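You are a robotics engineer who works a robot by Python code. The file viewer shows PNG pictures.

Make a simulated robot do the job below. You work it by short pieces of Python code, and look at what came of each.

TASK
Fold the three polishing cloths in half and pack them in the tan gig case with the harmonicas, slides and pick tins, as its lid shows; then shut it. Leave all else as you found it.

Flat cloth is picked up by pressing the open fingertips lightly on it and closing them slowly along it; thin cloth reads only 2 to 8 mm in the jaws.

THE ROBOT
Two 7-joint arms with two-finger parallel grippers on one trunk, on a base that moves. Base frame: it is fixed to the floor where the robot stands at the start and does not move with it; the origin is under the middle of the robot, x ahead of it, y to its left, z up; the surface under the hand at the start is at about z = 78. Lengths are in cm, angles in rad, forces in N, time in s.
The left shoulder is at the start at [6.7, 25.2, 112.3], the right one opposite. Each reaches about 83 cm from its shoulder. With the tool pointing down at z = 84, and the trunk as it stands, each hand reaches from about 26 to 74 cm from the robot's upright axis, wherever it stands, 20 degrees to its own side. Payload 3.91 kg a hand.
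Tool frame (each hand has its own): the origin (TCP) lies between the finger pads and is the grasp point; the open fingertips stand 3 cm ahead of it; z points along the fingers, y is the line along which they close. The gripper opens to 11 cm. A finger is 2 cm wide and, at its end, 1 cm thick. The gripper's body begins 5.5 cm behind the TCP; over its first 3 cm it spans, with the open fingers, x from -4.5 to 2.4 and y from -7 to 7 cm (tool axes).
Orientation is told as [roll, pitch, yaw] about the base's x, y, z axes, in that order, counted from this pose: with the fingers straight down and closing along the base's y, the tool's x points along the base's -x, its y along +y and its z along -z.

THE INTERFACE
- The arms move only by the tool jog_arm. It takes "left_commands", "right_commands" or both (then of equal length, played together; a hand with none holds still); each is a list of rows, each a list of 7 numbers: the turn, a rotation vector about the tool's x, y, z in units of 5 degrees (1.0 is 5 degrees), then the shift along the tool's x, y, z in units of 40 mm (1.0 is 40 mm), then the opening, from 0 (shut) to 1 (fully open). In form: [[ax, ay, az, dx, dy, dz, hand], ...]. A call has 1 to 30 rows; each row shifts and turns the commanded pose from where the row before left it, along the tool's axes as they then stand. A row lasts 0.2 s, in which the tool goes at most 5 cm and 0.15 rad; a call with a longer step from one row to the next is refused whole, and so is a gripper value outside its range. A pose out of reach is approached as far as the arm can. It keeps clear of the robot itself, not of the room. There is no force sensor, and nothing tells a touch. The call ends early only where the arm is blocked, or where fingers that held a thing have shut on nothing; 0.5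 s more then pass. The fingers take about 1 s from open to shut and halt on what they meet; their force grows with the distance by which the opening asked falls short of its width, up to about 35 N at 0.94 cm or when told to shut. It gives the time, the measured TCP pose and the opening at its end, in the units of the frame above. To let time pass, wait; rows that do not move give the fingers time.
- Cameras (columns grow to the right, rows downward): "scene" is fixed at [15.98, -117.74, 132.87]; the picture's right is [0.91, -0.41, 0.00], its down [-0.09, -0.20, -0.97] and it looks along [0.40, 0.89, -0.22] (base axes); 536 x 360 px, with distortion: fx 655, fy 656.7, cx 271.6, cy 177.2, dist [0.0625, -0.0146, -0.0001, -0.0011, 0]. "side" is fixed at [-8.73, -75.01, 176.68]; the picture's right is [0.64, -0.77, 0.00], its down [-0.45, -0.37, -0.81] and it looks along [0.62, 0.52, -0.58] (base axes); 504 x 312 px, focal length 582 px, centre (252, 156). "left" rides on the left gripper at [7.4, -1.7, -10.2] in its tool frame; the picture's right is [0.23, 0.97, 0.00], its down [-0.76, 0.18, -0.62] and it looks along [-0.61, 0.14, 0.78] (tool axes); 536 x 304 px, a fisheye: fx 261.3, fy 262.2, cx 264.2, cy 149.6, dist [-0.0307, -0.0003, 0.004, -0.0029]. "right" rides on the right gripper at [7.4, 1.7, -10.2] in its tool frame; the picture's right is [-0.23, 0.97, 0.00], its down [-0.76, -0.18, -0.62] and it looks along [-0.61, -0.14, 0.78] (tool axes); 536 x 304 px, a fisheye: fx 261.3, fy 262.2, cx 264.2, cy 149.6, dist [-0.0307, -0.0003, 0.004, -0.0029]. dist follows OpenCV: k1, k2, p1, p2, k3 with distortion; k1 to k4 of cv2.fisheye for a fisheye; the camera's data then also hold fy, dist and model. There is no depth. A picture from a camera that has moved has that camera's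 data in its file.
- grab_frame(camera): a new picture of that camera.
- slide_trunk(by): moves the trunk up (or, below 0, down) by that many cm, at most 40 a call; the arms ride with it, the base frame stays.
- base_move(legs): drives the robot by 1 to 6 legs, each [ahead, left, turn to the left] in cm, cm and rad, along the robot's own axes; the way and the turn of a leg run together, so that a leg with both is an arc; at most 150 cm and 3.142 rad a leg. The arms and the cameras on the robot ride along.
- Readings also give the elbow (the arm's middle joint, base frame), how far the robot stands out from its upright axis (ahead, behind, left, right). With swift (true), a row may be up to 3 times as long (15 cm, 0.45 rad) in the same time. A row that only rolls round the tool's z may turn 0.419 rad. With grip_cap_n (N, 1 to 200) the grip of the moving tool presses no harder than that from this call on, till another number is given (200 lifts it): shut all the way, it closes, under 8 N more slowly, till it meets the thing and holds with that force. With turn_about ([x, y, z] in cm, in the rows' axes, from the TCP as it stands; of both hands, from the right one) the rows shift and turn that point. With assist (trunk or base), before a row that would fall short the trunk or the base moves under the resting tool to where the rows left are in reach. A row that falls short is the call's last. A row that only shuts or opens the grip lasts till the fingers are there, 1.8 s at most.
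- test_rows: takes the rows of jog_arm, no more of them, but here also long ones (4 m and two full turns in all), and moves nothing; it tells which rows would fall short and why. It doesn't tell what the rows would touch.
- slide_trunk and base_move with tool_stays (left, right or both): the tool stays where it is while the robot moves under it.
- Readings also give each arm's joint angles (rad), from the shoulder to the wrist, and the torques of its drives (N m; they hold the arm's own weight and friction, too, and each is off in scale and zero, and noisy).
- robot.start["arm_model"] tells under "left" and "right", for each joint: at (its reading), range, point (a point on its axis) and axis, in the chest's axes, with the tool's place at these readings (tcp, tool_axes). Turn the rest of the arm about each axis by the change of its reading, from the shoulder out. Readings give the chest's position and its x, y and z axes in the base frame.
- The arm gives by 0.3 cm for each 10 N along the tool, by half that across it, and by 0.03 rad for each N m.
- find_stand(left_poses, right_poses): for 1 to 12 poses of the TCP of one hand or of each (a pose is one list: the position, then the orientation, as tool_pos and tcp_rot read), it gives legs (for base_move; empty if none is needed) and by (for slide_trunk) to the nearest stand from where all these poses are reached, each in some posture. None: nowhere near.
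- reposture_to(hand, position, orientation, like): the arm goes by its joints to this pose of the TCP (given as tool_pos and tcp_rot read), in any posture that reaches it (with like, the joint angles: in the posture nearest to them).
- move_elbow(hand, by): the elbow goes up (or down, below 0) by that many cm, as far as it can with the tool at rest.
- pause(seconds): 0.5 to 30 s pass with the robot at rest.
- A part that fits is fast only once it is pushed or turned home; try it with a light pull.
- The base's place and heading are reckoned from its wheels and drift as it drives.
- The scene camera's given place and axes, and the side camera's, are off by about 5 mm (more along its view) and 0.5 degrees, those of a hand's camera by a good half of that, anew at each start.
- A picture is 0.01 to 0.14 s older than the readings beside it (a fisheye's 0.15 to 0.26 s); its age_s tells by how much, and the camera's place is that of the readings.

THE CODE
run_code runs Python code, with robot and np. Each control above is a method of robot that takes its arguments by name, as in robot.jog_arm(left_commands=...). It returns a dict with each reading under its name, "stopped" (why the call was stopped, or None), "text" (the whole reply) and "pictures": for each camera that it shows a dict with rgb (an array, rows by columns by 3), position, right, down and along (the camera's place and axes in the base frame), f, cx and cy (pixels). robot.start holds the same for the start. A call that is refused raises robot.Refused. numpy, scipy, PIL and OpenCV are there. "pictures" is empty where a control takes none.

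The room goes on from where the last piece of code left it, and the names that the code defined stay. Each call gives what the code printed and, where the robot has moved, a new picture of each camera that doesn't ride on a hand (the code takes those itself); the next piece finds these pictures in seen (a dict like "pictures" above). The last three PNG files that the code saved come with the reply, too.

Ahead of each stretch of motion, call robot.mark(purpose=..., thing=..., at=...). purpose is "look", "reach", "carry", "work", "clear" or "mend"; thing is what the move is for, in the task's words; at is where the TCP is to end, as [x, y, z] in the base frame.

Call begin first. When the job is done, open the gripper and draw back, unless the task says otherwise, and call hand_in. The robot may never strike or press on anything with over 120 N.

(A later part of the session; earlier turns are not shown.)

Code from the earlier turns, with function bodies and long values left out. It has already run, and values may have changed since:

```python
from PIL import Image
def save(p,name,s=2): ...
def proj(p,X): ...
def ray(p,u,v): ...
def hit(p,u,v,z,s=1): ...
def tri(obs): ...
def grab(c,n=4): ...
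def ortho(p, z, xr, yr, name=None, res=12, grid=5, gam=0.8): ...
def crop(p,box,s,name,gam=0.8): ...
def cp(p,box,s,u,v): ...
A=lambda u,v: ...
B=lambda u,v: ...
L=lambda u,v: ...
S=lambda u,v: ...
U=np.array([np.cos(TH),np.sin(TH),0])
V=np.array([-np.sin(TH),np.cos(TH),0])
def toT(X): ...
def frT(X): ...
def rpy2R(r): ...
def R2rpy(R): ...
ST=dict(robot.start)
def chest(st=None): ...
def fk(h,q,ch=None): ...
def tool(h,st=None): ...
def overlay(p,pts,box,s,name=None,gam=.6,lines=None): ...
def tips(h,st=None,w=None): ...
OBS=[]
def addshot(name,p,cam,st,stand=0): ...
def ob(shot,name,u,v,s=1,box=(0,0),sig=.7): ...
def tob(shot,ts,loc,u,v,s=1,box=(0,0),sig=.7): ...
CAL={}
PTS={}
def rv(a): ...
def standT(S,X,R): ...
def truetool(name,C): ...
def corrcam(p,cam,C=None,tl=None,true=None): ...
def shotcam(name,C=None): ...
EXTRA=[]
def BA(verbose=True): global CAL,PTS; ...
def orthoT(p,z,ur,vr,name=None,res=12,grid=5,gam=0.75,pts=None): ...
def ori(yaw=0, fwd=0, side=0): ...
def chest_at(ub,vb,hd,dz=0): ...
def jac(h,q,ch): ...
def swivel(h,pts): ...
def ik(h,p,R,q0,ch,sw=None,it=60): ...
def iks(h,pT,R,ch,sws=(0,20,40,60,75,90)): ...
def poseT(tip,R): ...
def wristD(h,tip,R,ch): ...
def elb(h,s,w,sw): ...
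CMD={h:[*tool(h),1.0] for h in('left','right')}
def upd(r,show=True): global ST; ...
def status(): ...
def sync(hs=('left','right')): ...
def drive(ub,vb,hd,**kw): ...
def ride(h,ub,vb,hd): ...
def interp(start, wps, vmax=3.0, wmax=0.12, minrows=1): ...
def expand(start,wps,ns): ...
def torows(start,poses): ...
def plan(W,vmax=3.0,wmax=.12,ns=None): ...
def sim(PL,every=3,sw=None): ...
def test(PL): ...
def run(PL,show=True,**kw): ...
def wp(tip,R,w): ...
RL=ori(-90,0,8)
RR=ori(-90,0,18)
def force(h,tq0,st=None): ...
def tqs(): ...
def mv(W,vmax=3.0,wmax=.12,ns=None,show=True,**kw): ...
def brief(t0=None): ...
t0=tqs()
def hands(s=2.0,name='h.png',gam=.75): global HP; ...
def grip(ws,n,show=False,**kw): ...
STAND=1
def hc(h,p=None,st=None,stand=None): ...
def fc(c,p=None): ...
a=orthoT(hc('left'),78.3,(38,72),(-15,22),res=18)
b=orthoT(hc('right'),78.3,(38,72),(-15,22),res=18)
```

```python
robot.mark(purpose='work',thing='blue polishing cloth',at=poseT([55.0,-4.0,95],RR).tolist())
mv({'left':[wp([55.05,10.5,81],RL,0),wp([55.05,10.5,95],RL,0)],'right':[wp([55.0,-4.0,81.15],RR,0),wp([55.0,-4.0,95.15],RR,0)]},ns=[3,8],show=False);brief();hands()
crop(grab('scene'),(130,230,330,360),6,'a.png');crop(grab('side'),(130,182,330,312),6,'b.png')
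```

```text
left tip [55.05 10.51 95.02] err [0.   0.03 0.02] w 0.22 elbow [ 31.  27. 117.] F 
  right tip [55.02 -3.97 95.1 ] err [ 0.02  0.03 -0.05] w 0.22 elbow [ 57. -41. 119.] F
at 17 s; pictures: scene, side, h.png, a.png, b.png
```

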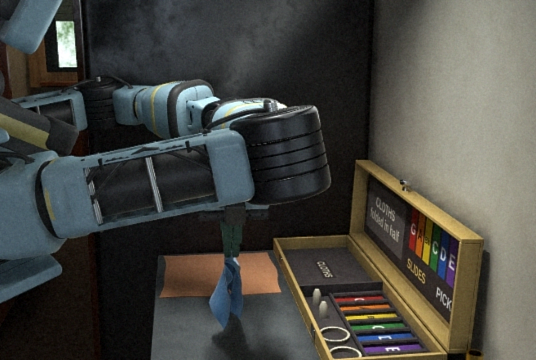

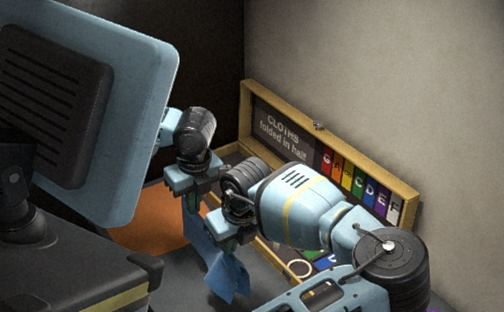

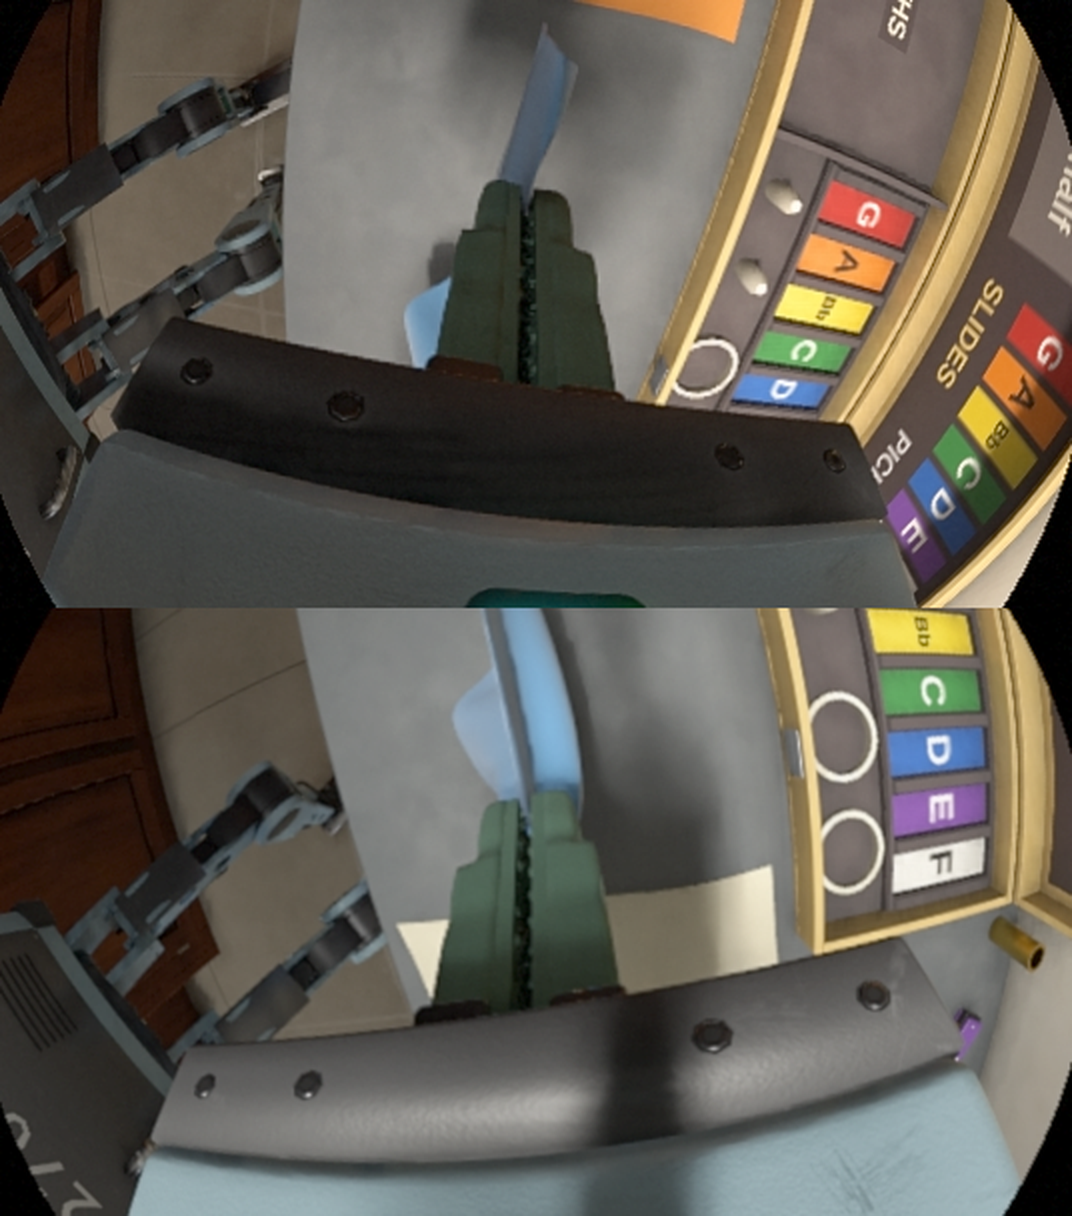

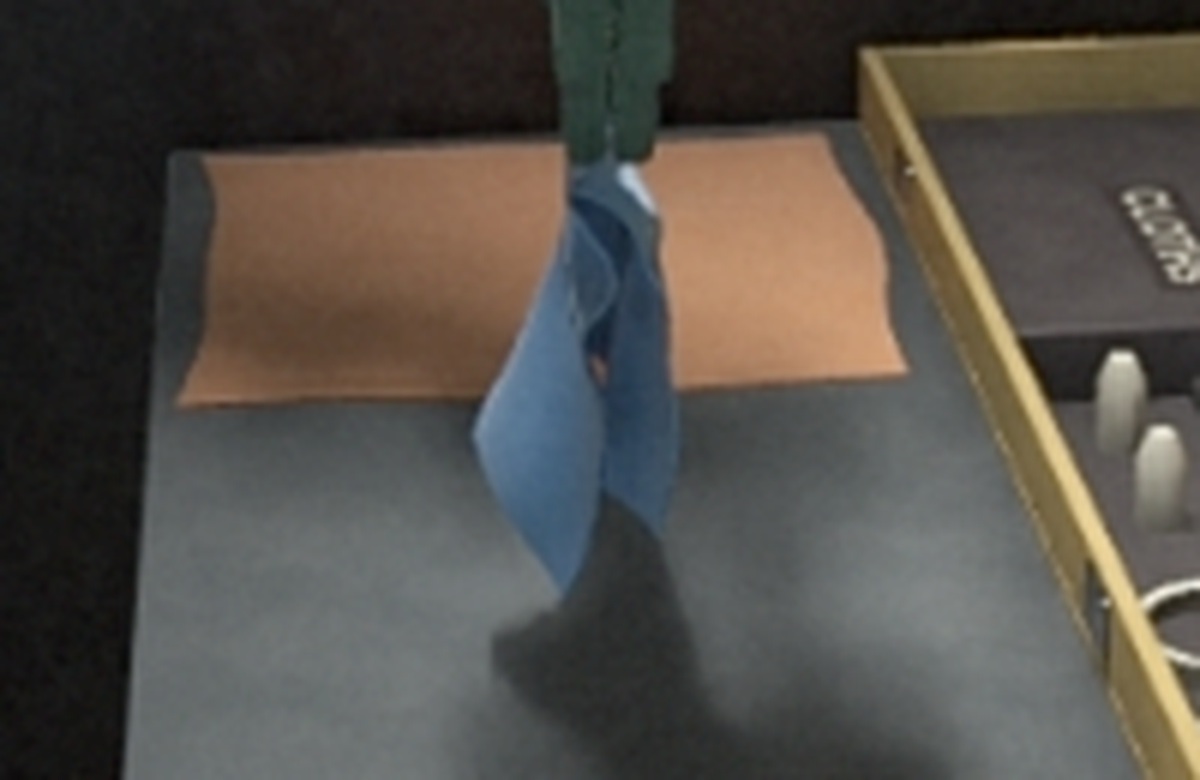

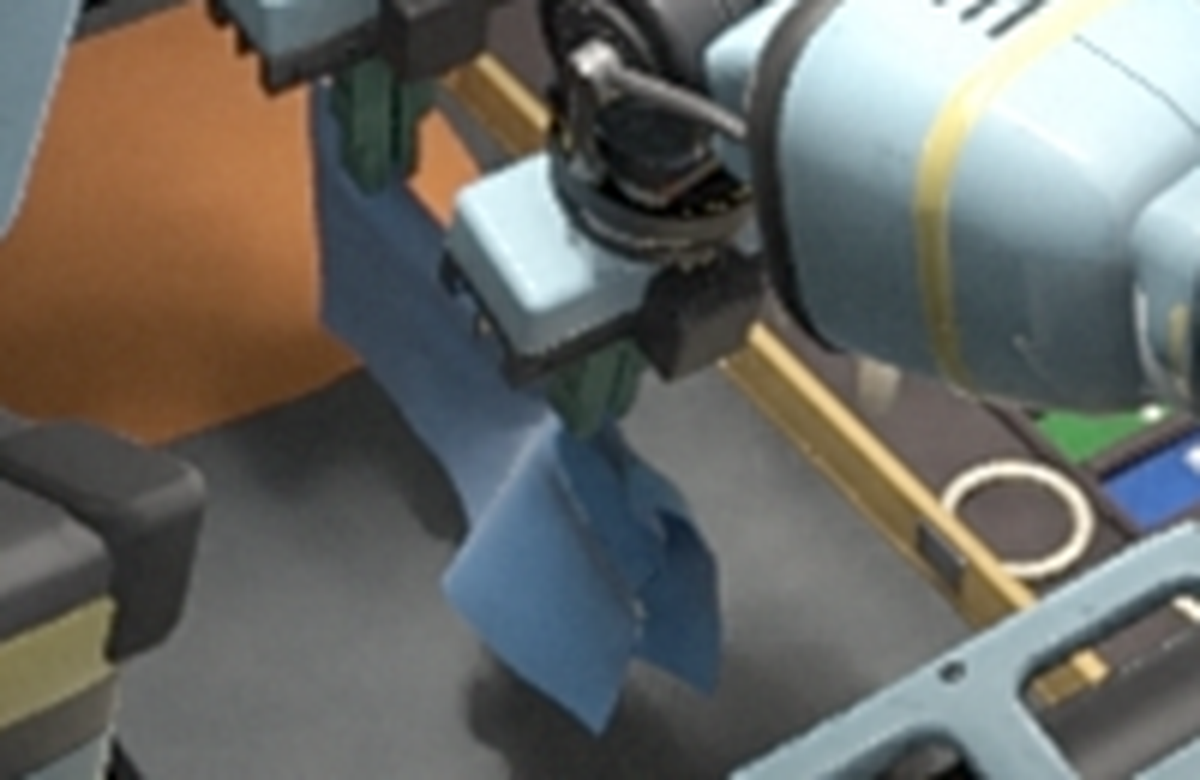

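```python
sc=fc('scene');sd=fc('side')
a=lambda u,v:cp(sc,(130,230),6,u,v);b=lambda u,v:cp(sd,(130,182),6,u,v)
for n,x,y in [('near corner',(565,597),(598,737)),('far corner',(662,540),(712,695)),('bulge',(475,435),(445,585)),('dip',(585,332),(637,605)),('hump near',(568,215),(555,450)),('hump far',(590,195),(660,510))]:
    X,e=tri([a(*x),b(*y)]);print(n,toT(X),e)
def hitu(p,u,v,u0,s=1):
    d=ray(p,(u+.5)/s-.5,(v+.5)/s-.5);t=(u0-p['position']@U)/(d@U);return toT(p['position']+t*d)
def hitv(p,u,v,v0,s=1):
    d=ray(p,(u+.5)/s-.5,(v+.5)/s-.5);t=(v0-p['position']@V)/(d@V);return toT(p['position']+t*d)
print('left bottom',hitu(*b(323,325),54.9),'left top',hitu(*b(318,85),54.9),'mid bottom',hitu(*b(455,495),54.9))
crop(grab('scene',6),(195,245,265,335),12,'a.png',.6);crop(grab('side',6),(175,185,265,312),9,'b.png',.6)
```

```text
near corner [53.02 -6.66 82.65] [0.16, 0.16]
far corner [55.64 -9.61 85.67] [0.01, 0.01]
bulge [51.09  0.38 84.75] [0.1, 0.1]
dip [53.36 -9.09 91.43] [0.35, 0.35]
hump near [53.7  -3.17 92.84] [0.09, 0.09]
hump far [53.75 -9.66 95.72] [0.06, 0.06]
left bottom [54.9  16.04 83.05] left top [54.9  14.5  96.11] mid bottom [54.9   6.21 82.1 ]
at 17 s; pictures: a.png, b.png
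```

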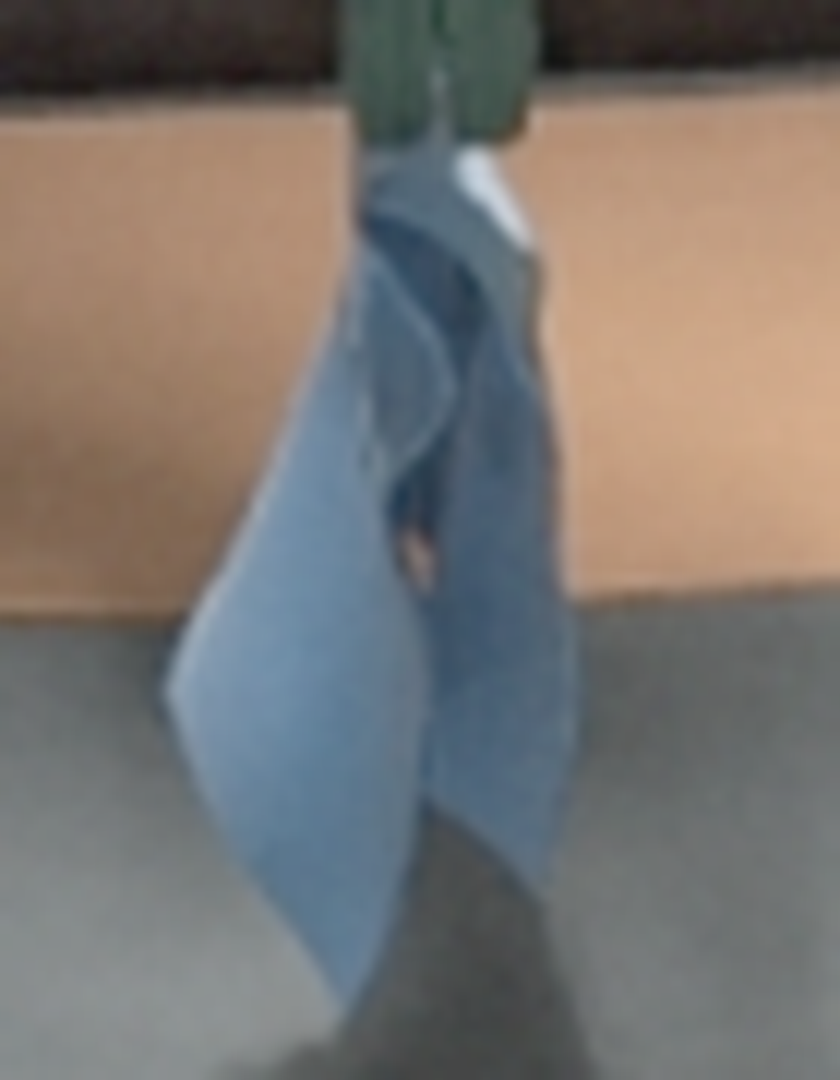

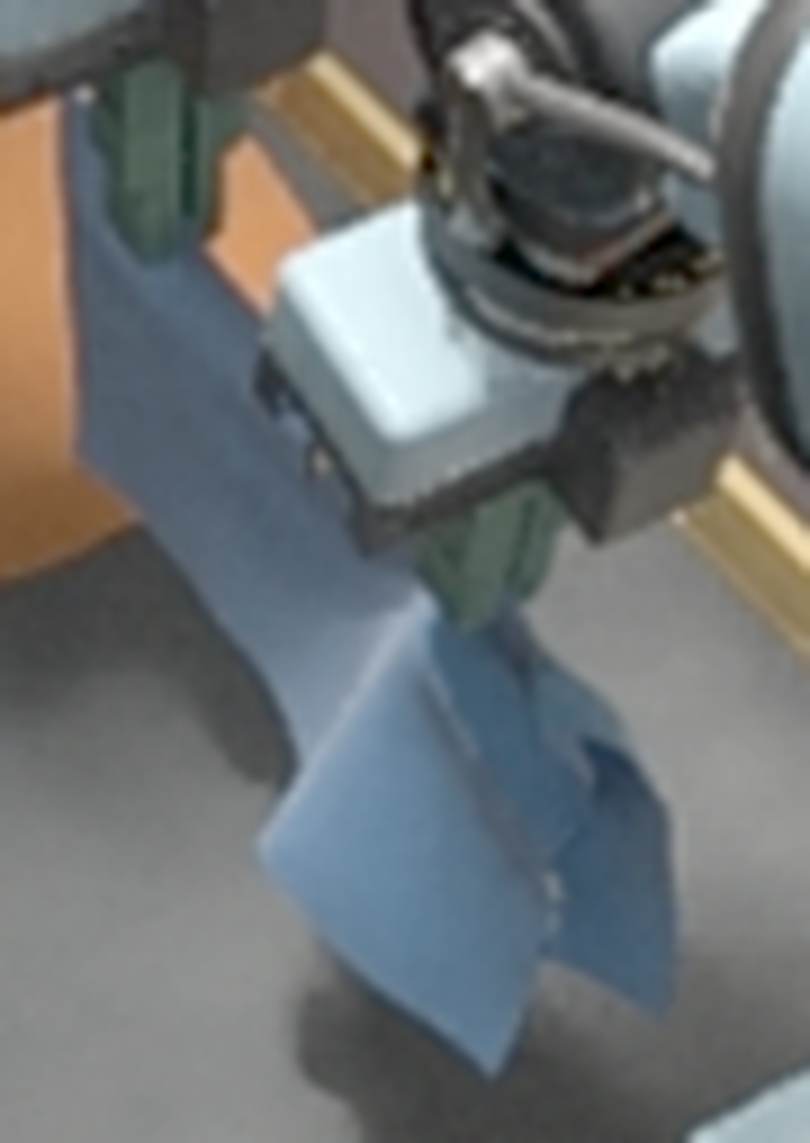

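```python
RL35=ori(-90,35,8);RR35=ori(-90,35,18)
W={'left':[wp([66,35.4,96],RL35,0)],'right':[wp([66,20.9,96.1],RR35,0)]}
PL=plan(W,vmax=2.2);sim(PL,4);ok=test(PL)
if ok:
    robot.mark(purpose='carry',thing='blue polishing cloth',at=W['right'][-1][0].tolist())
    run(PL)
hands()
```

```text
left 0 tcp [56. 12. 98.] elbow [ 30.  28. 117.] wrist [ 55.   9. 117.] [ 2.2   0.24 -1.65  1.45  1.58 -1.61 -0.82] 
left 4 tcp [59. 20. 98.] elbow [ 27.  32. 116.] wrist [ 54.  17. 116.] [ 2.19  0.39 -1.65  1.45  1.45 -1.45 -0.93] 
left 8 tcp [61. 27. 98.] elbow [ 25.  35. 115.] wrist [ 54.  25. 115.] [ 2.16  0.51 -1.64  1.39  1.34 -1.25 -1.05] 
left 12 tcp [64. 35. 98.] elbow [ 23.  36. 114.] wrist [ 54.  32. 114.] [ 2.1   0.58 -1.61  1.25  1.29 -1.02 -1.21] 
right 0 tcp [56. -3. 98.] elbow [ 57. -39. 120.] wrist [ 55.  -9. 116.] [ 2.34  0.62 -1.8   1.96 -1.49  1.13  0.19] 
right 4 tcp [59.  5. 98.] elbow [ 57. -32. 121.] wrist [ 54.  -1. 116.] [ 2.34  0.39 -1.83  1.74 -1.64  1.12  0.23] 
right 8 tcp [61. 12. 98.] elbow [ 55. -24. 121.] wrist [ 54.   6. 115.] [ 2.33  0.15 -1.87  1.46 -1.76  1.11  0.22] 
right 12 tcp [64. 20. 98.] elbow [ 51. -16. 119.] wrist [ 54.  14. 113.] [ 2.28 -0.12 -1.92  1.08 -1.86  1.08  0.13] 
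every row is in reach
t 19.8 base [  7.88 -15.87] 25.4 chest [ 12.3  -14.02 113.4 ] out [76.0, 30.0, 48.0, 31.0]
  left tcp [64.26 34.99 98.49] tip [65.95 35.42 96.05] err [-0.04  0.01  0.06] 0.32 w 0.22 elbow [ 22.9  36.4 113.7] sw 2 
     q [2.103, 0.581, -1.606, 1.255, 1.293, -1.028, -1.211] tq [20.9, 0.15, 7.4, 0.4, -0.31, 0.52, 0.08]
  right tcp [64.29 19.94 98.47] tip [65.92 20.86 96.13] err [-0.07 -0.04  0.03] 0.2 w 0.22 elbow [ 51.  -16.2 118.5] sw 24 
     q [2.272, -0.115, -1.906, 1.079, -1.862, 1.089, 0.124] tq [19.43, 1.57, 5.43, -2.19, -0.5, -0.2, -0.1]
at 22 s; pictures: scene, side, h.png
```

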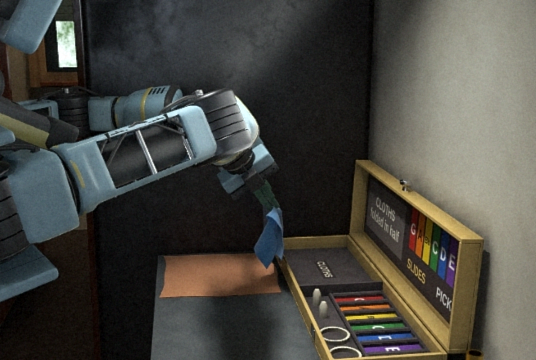

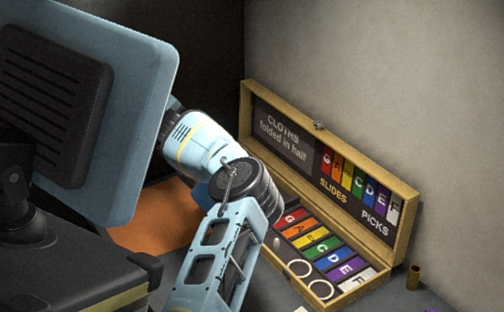

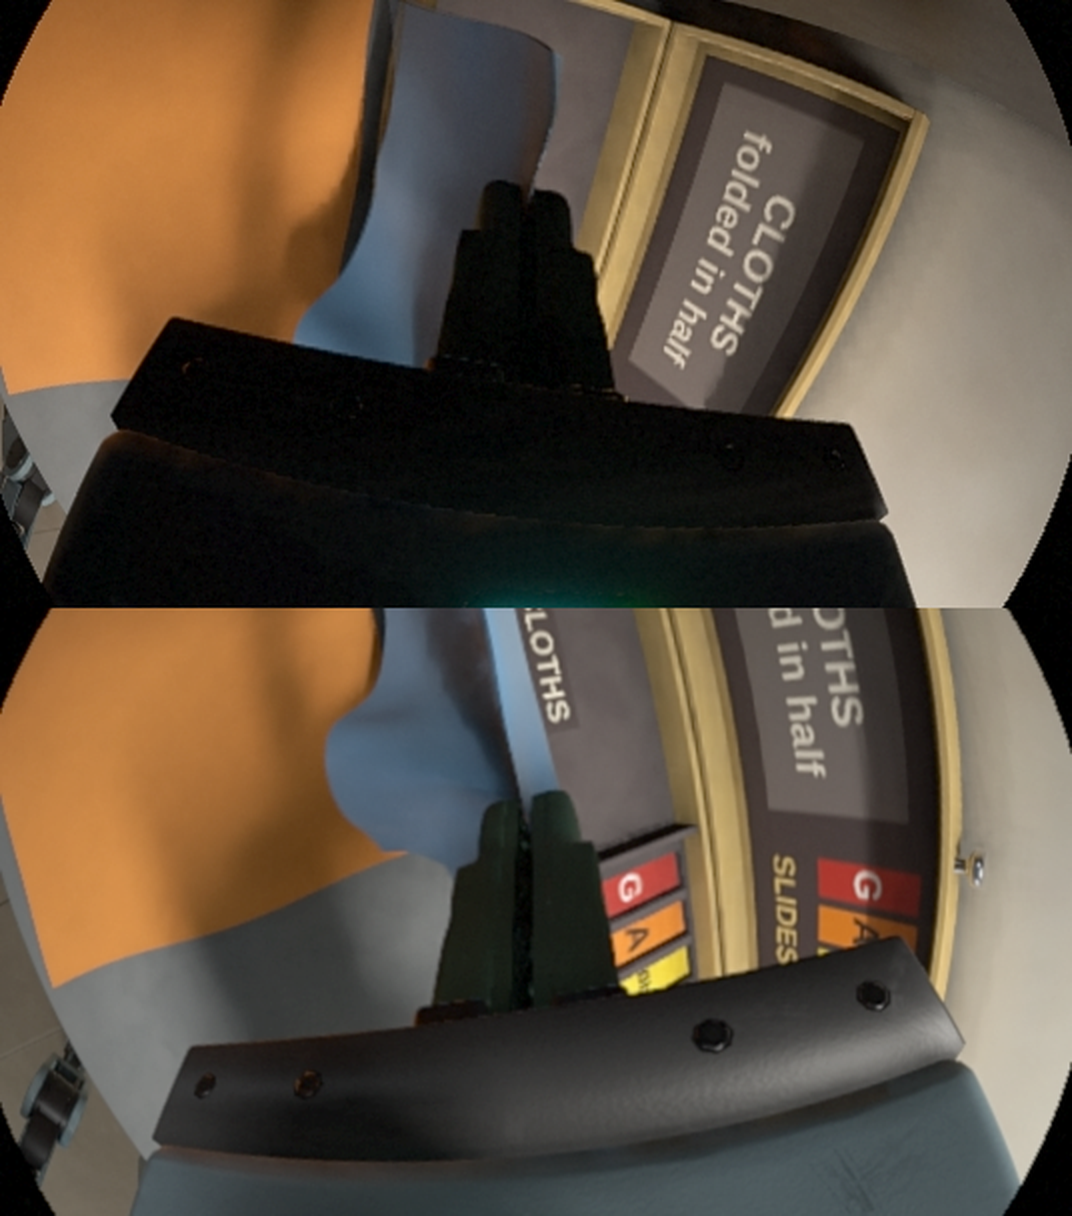

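```python
P3=dict(HP);ST3=dict(ST)
robot.mark(purpose='carry',thing='blue polishing cloth',at=ride('right',22,-15.8,25.4))
drive(22,-15.8,25.4);STAND=2
hands();P4=dict(HP);ST4=dict(ST)
crop(grab('scene',4),(230,150,400,330),6,'a.png',.6)
```

```text
t 24.2 base [ 22.11 -15.57] 25.4 chest [ 26.68 -13.8  113.38] out [76.0, 30.0, 48.0, 31.0]
  left tcp [78.66 35.16 98.46] tip [80.37 35.58 96.03] err [0. 0. 0.] 0.0 w 0.22 elbow [ 37.3  36.6 113.7] sw 2 
     q [2.101, 0.583, -1.606, 1.258, 1.292, -1.025, -1.21] tq [20.38, 0.51, 7.66, -0.13, -0.33, 0.63, 0.05]
  right tcp [78.71 20.07 98.47] tip [80.34 20.99 96.12] err [0. 0. 0.] 0.0 w 0.22 elbow [ 65.4 -16.  118.5] sw 24 
     q [2.271, -0.115, -1.906, 1.079, -1.862, 1.089, 0.122] tq [19.86, 1.1, 5.3, -1.84, -0.57, -0.09, -0.03]
at 26 s; pictures: scene, side, h.png, a.png
```

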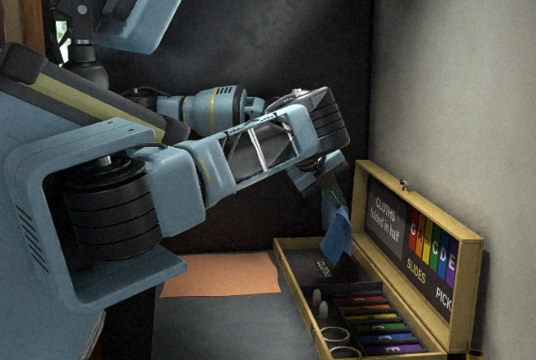

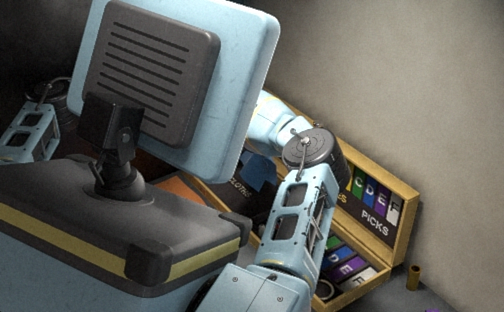

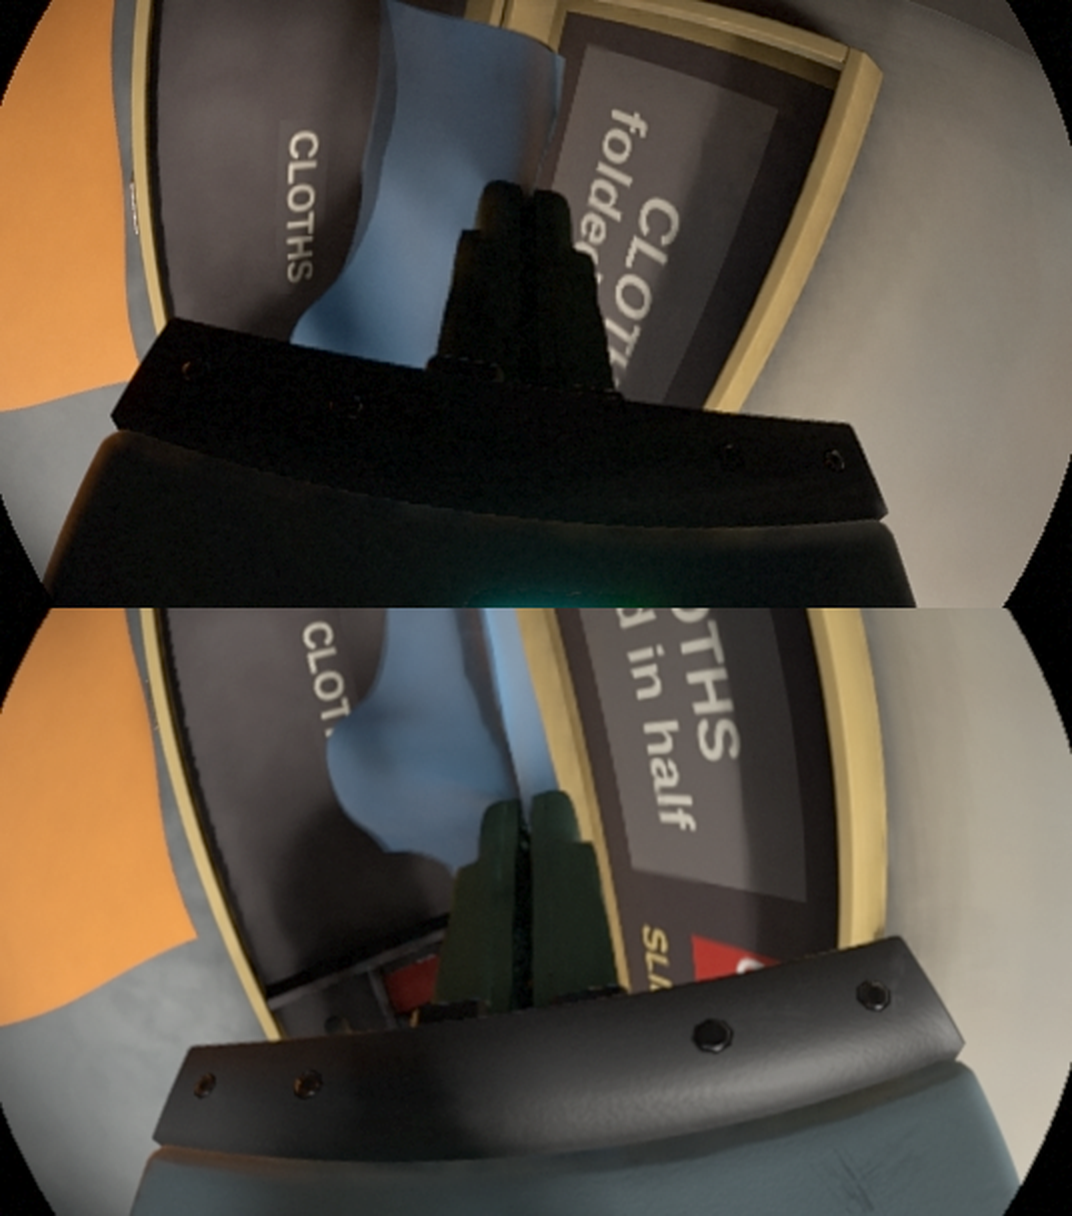

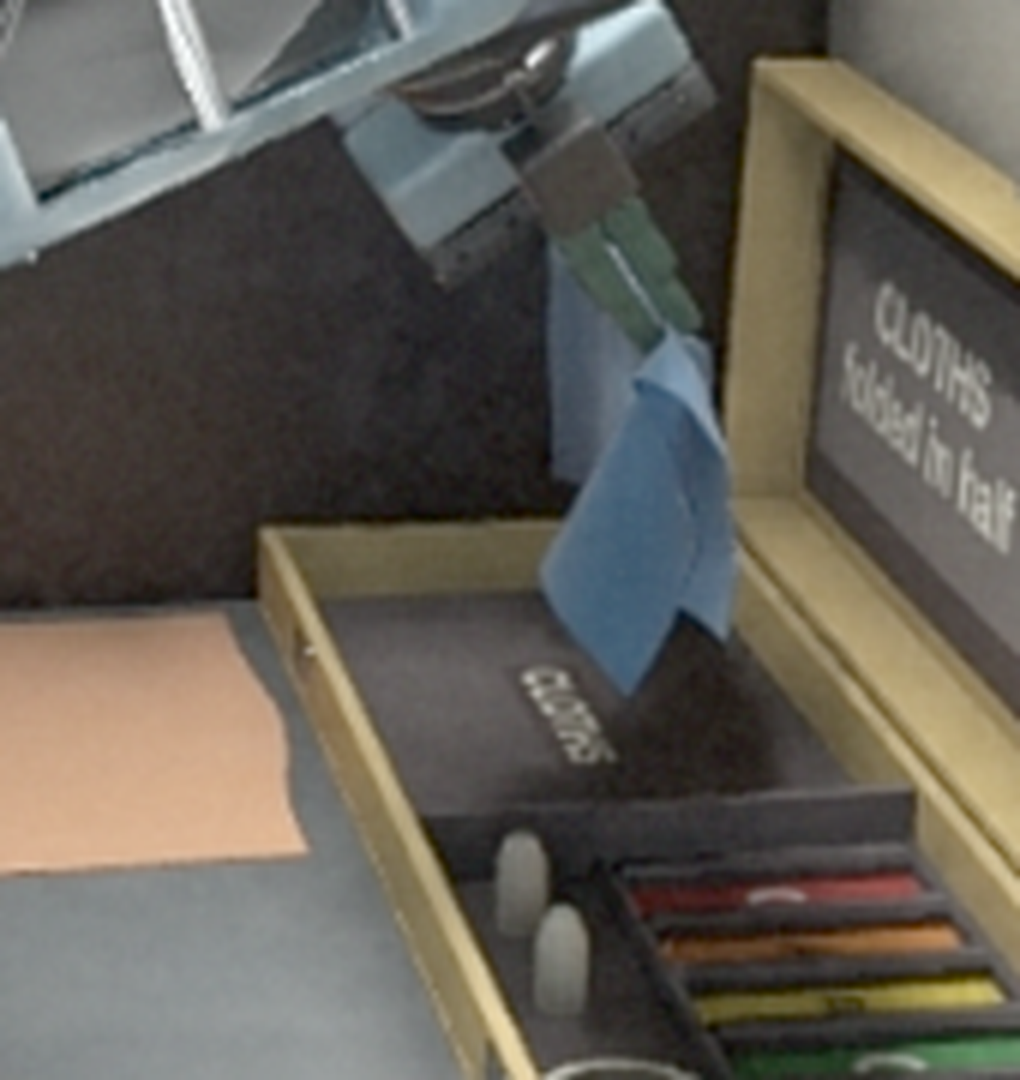

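```python
for c in P3: addshot(c+'3',P3[c],c,ST3,stand=1);addshot(c+'4',P4[c],c,ST4,stand=2)
def obr(shot,d,sig=.9):
    for n,(u,v) in d.items(): ob(shot,n,u,v-(608 if shot.startswith('right') else 0),2,sig=sig)
obr('left3',dict(lidLF=(918,112),hingeL=(670,20),oNR=(10,394),oFRx=(0,0)));OBS.pop()
obr('right3',dict(divB=(697,826),knob=(978,866),lG=(630,887),oNR=(54,988),lA=(634,939),slS=(786,866),panelBR=(767,808),panelTR=(907,821)))
obr('right4',dict(oFR=(196,938),panelBR=(632,868),panelTR=(806,902),slS=(656,936)))
obr('left3',dict(panelBL=(724,83),panelTL=(863,140)));obr('left4',dict(panelBL=(586,44),panelTL=(778,112),lidLF=(862,50)))
EXTRA.append(lambda C,Q:np.concatenate([(C['t_%s3'%h]-C['t_%s4'%h])/np.array([.03]*3+[.001]*3) for h in('left','right')]))
BA(False)
for k in ['s_1','s_2','t_left4','t_right4','tz']: print(k,CAL[k].round(3))
for n in ['lidLF','hingeL','divB','knob','panelBR','panelTR','panelBL','panelTL']: print(n,toT(PTS[n]))
sc=fc('scene');a=lambda u,v:cp(sc,(230,150),6,u,v)
print('near corner',hitv(*a(627,695),18.5),'far corner',hitv(*a(725,640),15.4),'bulge',hitv(*a(542,572),25),'left corner',hitv(*a(555,478),41))
for n in ['left4','right4']: t=truetool(n,CAL);print(n,toT(t[0]+3*t[1][:,2]))
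box=lambda u0,u1,v0,v1,z:frT([[u0,v0,z],[u1,v0,z],[u1,v1,z],[u0,v1,z],[u0,v0,z]])
a=overlay(shotcam('left4'),[],(0,0,536,304),2,lines=[box(69.9,87.2,14,42.6,81.7)]);b=overlay(shotcam('right4'),[],(0,0,536,304),2,lines=[box(69.9,87.2,14,42.6,81.7)])
Image.fromarray(np.vstack([a,b])).save('a.png')
```

```text
cost 49.81727392556445 234
s_1 [-0.115  0.085  0.001]
s_2 [0.041 0.121 0.001]
t_left4 [ 0.021 -0.051  0.012 -0.001 -0.002 -0.   ]
t_right4 [-0.014  0.011 -0.05   0.002  0.002 -0.001]
tz [0.1]
lidLF [ 89.63  44.15 100.62]
hingeL [88.35 44.11 81.33]
divB [87.52 13.79 81.11]
knob [ 90.8   12.87 102.57]
panelBR [92.14 14.43 84.92]
panelTR [92.58 14.47 96.87]
panelBL [91.19 40.74 85.63]
panelTL [92.12 40.72 97.03]
near corner [78.41 18.5  83.36] far corner [81.06 15.4  86.38] bulge [76.72 25.   85.78] left corner [80.79 41.   84.18]
left4 [80.42 35.7  96.03]
right4 [80.29 21.25 96.03]
at 26 s; pictures: a.png
```

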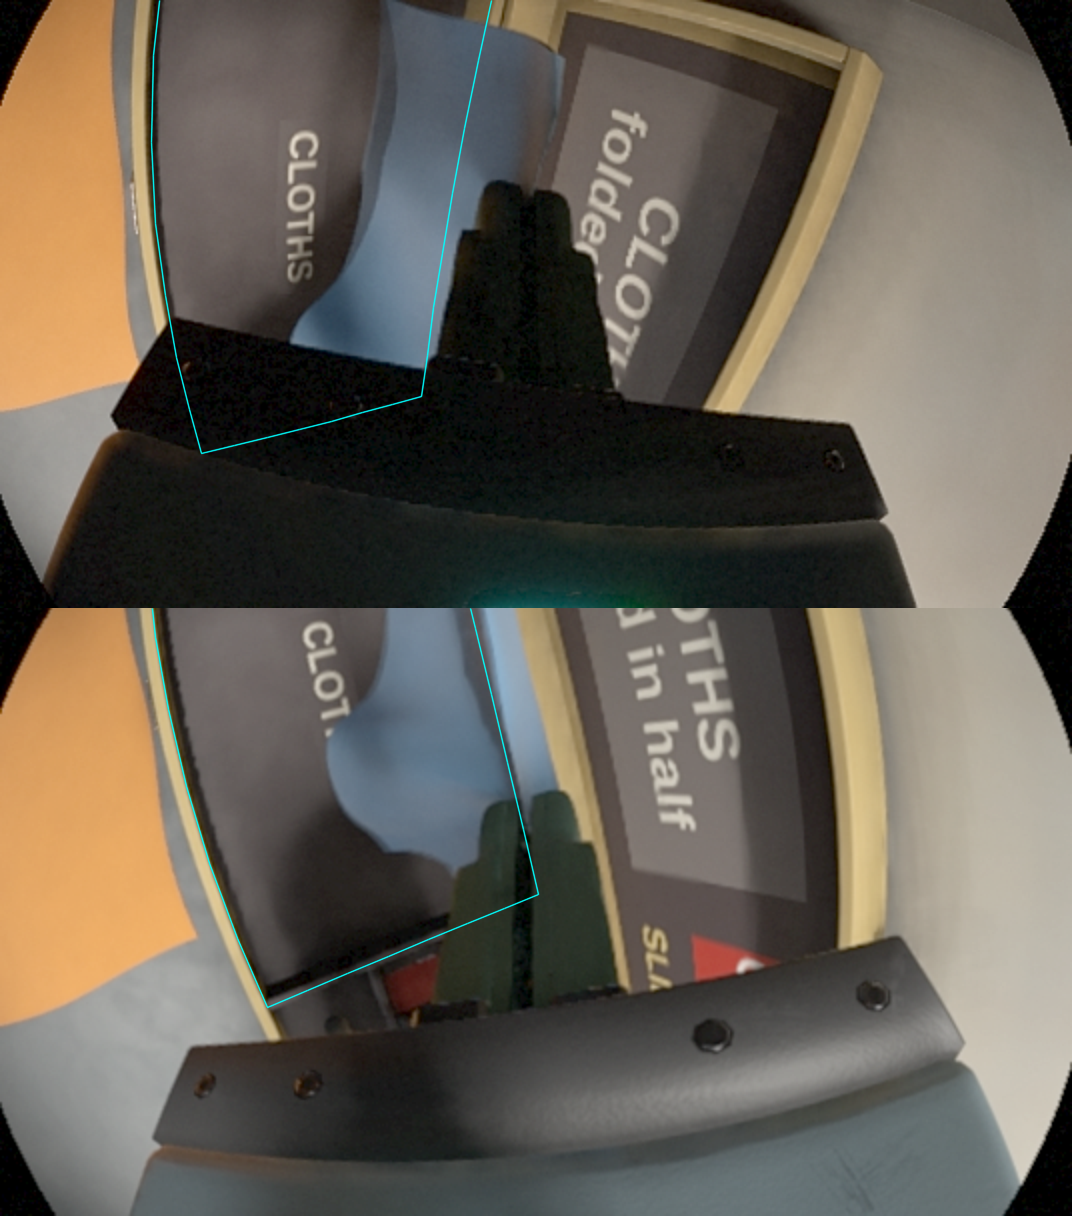

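```python
def two(u,z,f,w=0,vl=35.8,vr=21.2,sl=8,sr=18,dzr=0.1): return wp([u,vl,z],ori(-90,f,sl),w),wp([u,vr,z+dzr],ori(-90,f,sr),w)
def W2(L): return {'left':[a for a,b in L],'right':[b for a,b in L]}
W=W2([two(85.5,93.3,40),two(86.8,91.5,40),two(85,90.9,39),two(83,89.8,37),two(79.2,86,31)])
PL=plan(W,ns=[4,2,2,2,4]);sim(PL,4);ok=test(PL)
if ok:
    robot.mark(purpose='carry',thing='blue polishing cloth',at=two(72.8,79.6,20)[1][0].tolist())
    run(PL)
hands();crop(grab('scene',4),(230,170,400,330),6,'a.png',.6)
```

```text
left 0 tcp [80. 35. 98.] elbow [ 38.  36. 113.] wrist [ 69.  33. 113.] [ 2.08  0.55 -1.6   1.2   1.28 -0.99 -1.22] 
left 4 tcp [84. 35. 95.] elbow [ 41.  33. 111.] wrist [ 72.  33. 109.] [ 2.01  0.42 -1.59  0.97  1.28 -0.85 -1.3 ] 
left 8 tcp [82. 35. 93.] elbow [ 40.  34. 110.] wrist [ 71.  33. 108.] [ 1.99  0.48 -1.62  1.07  1.25 -0.86 -1.24] 
left 12 tcp [79. 35. 89.] elbow [ 38.  36. 110.] wrist [ 68.  33. 105.] [ 1.97  0.55 -1.65  1.19  1.24 -0.92 -1.2 ] 
left 13 tcp [78. 35. 89.] elbow [ 38.  36. 110.] wrist [ 68.  33. 105.] [ 1.97  0.56 -1.66  1.21  1.24 -0.93 -1.2 ] 
right 0 tcp [80. 20. 98.] elbow [ 65. -16. 118.] wrist [ 69.  14. 112.] [ 2.25 -0.12 -1.92  1.04 -1.88  1.07  0.11] 
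right 4 tcp [84. 20. 95.] elbow [ 65. -15. 115.] wrist [ 73.  14. 109.] [ 2.17 -0.16 -1.97  0.87 -1.94  0.96  0.04] 
right 8 tcp [82. 20. 93.] elbow [ 65. -15. 114.] wrist [ 71.  14. 107.] [ 2.15 -0.15 -1.98  0.94 -1.96  0.97  0.11] 
right 12 tcp [79. 20. 89.] elbow [ 65. -15. 113.] wrist [ 69.  14. 105.] [ 2.12 -0.15 -1.97  1.01 -1.94  0.99  0.17] 
right 13 tcp [78. 20. 89.] elbow [ 65. -15. 113.] wrist [ 68.  14. 104.] [ 2.11 -0.15 -1.97  1.02 -1.93  0.99  0.18] 
every row is in reach
t 29.2 base [ 22.13 -15.56] 25.4 chest [ 26.75 -13.79 113.39] out [75.0, 30.0, 47.0, 31.0]
  left tcp [77.7  35.3  88.54] tip [79.23 35.72 85.99] err [ 0.03 -0.08 -0.01] 0.18 w 0.22 elbow [ 37.7  36.2 109.4] sw 4 
     q [1.96, 0.564, -1.651, 1.216, 1.23, -0.939, -1.192] tq [20.62, 0.92, 7.28, 0.03, -0.28, 0.42, 0.04]
  right tcp [77.77 20.3  88.5 ] tip [79.25 21.23 86.06] err [ 0.04  0.03 -0.05] 0.19 w 0.22 elbow [ 65.3 -15.  112.7] sw 21 
     q [2.098, -0.145, -1.96, 1.023, -1.946, 0.991, 0.187] tq [19.89, -0.55, 5.41, -1.45, -0.33, -0.08, -0.11]
at 29 s; pictures: scene, side, h.png, a.png
```

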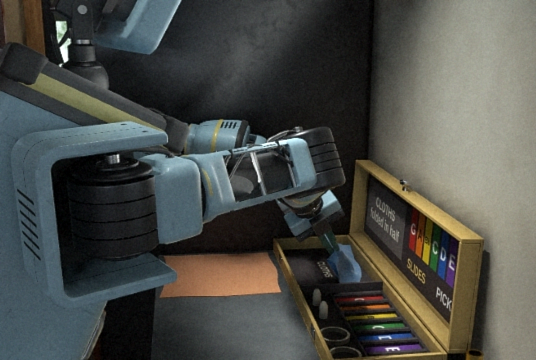

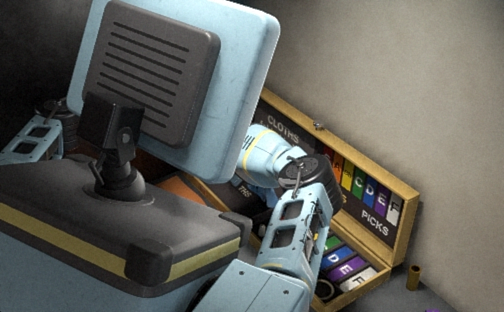

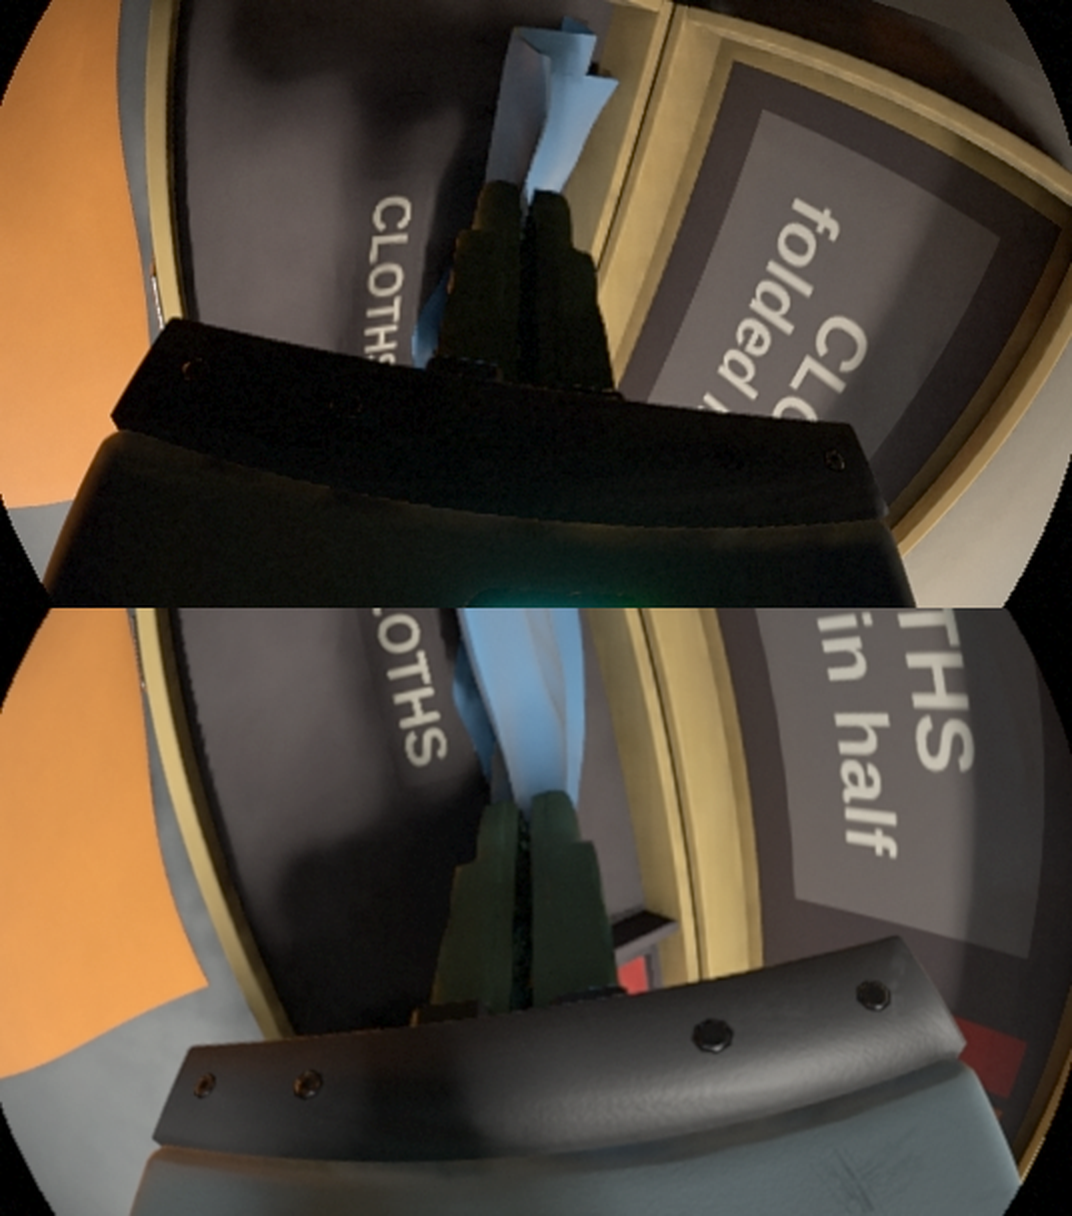

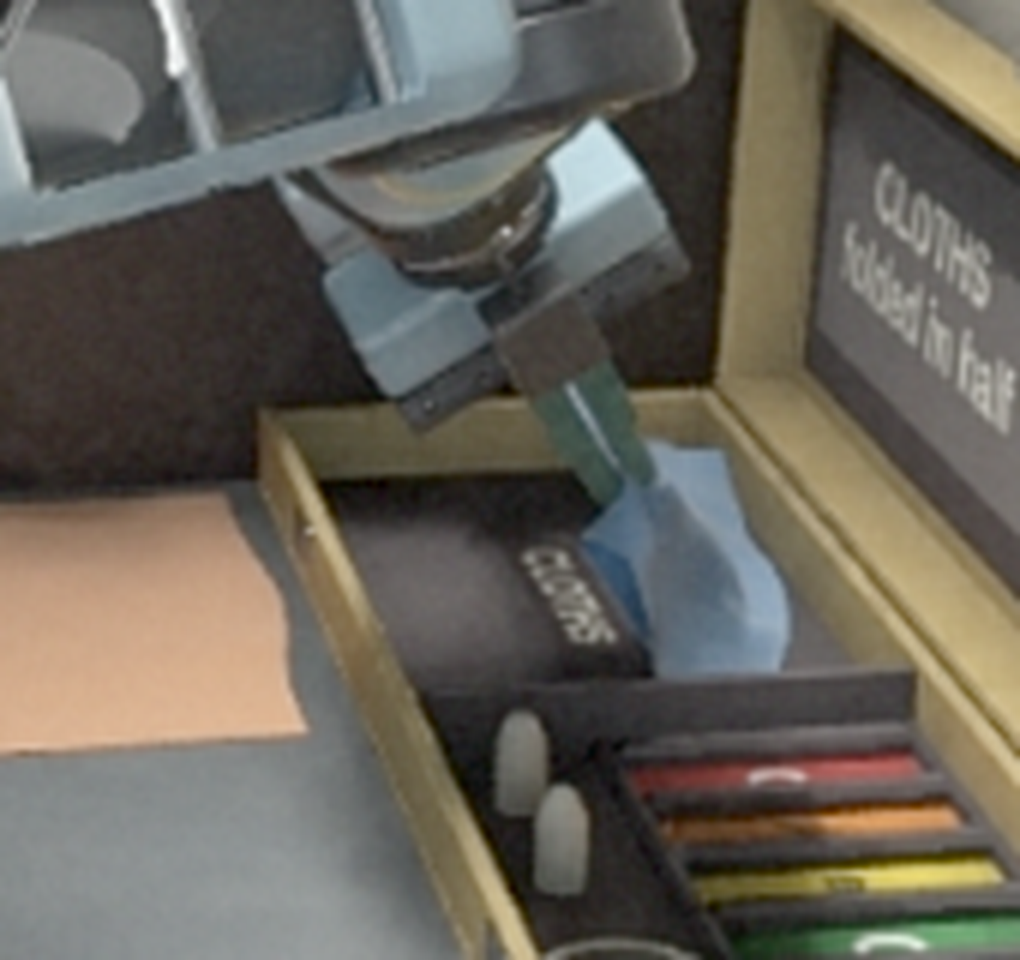

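```python
crop(grab('scene',8),(310,230,375,295),16,'a.png',.55)
crop(grab('left',6),(180,0,340,200),6,'b.png',.55)
crop(grab('right',6),(190,0,350,200),6,'c.png',.55)
```

```text
at 29 s; pictures: a.png, b.png, c.png
```

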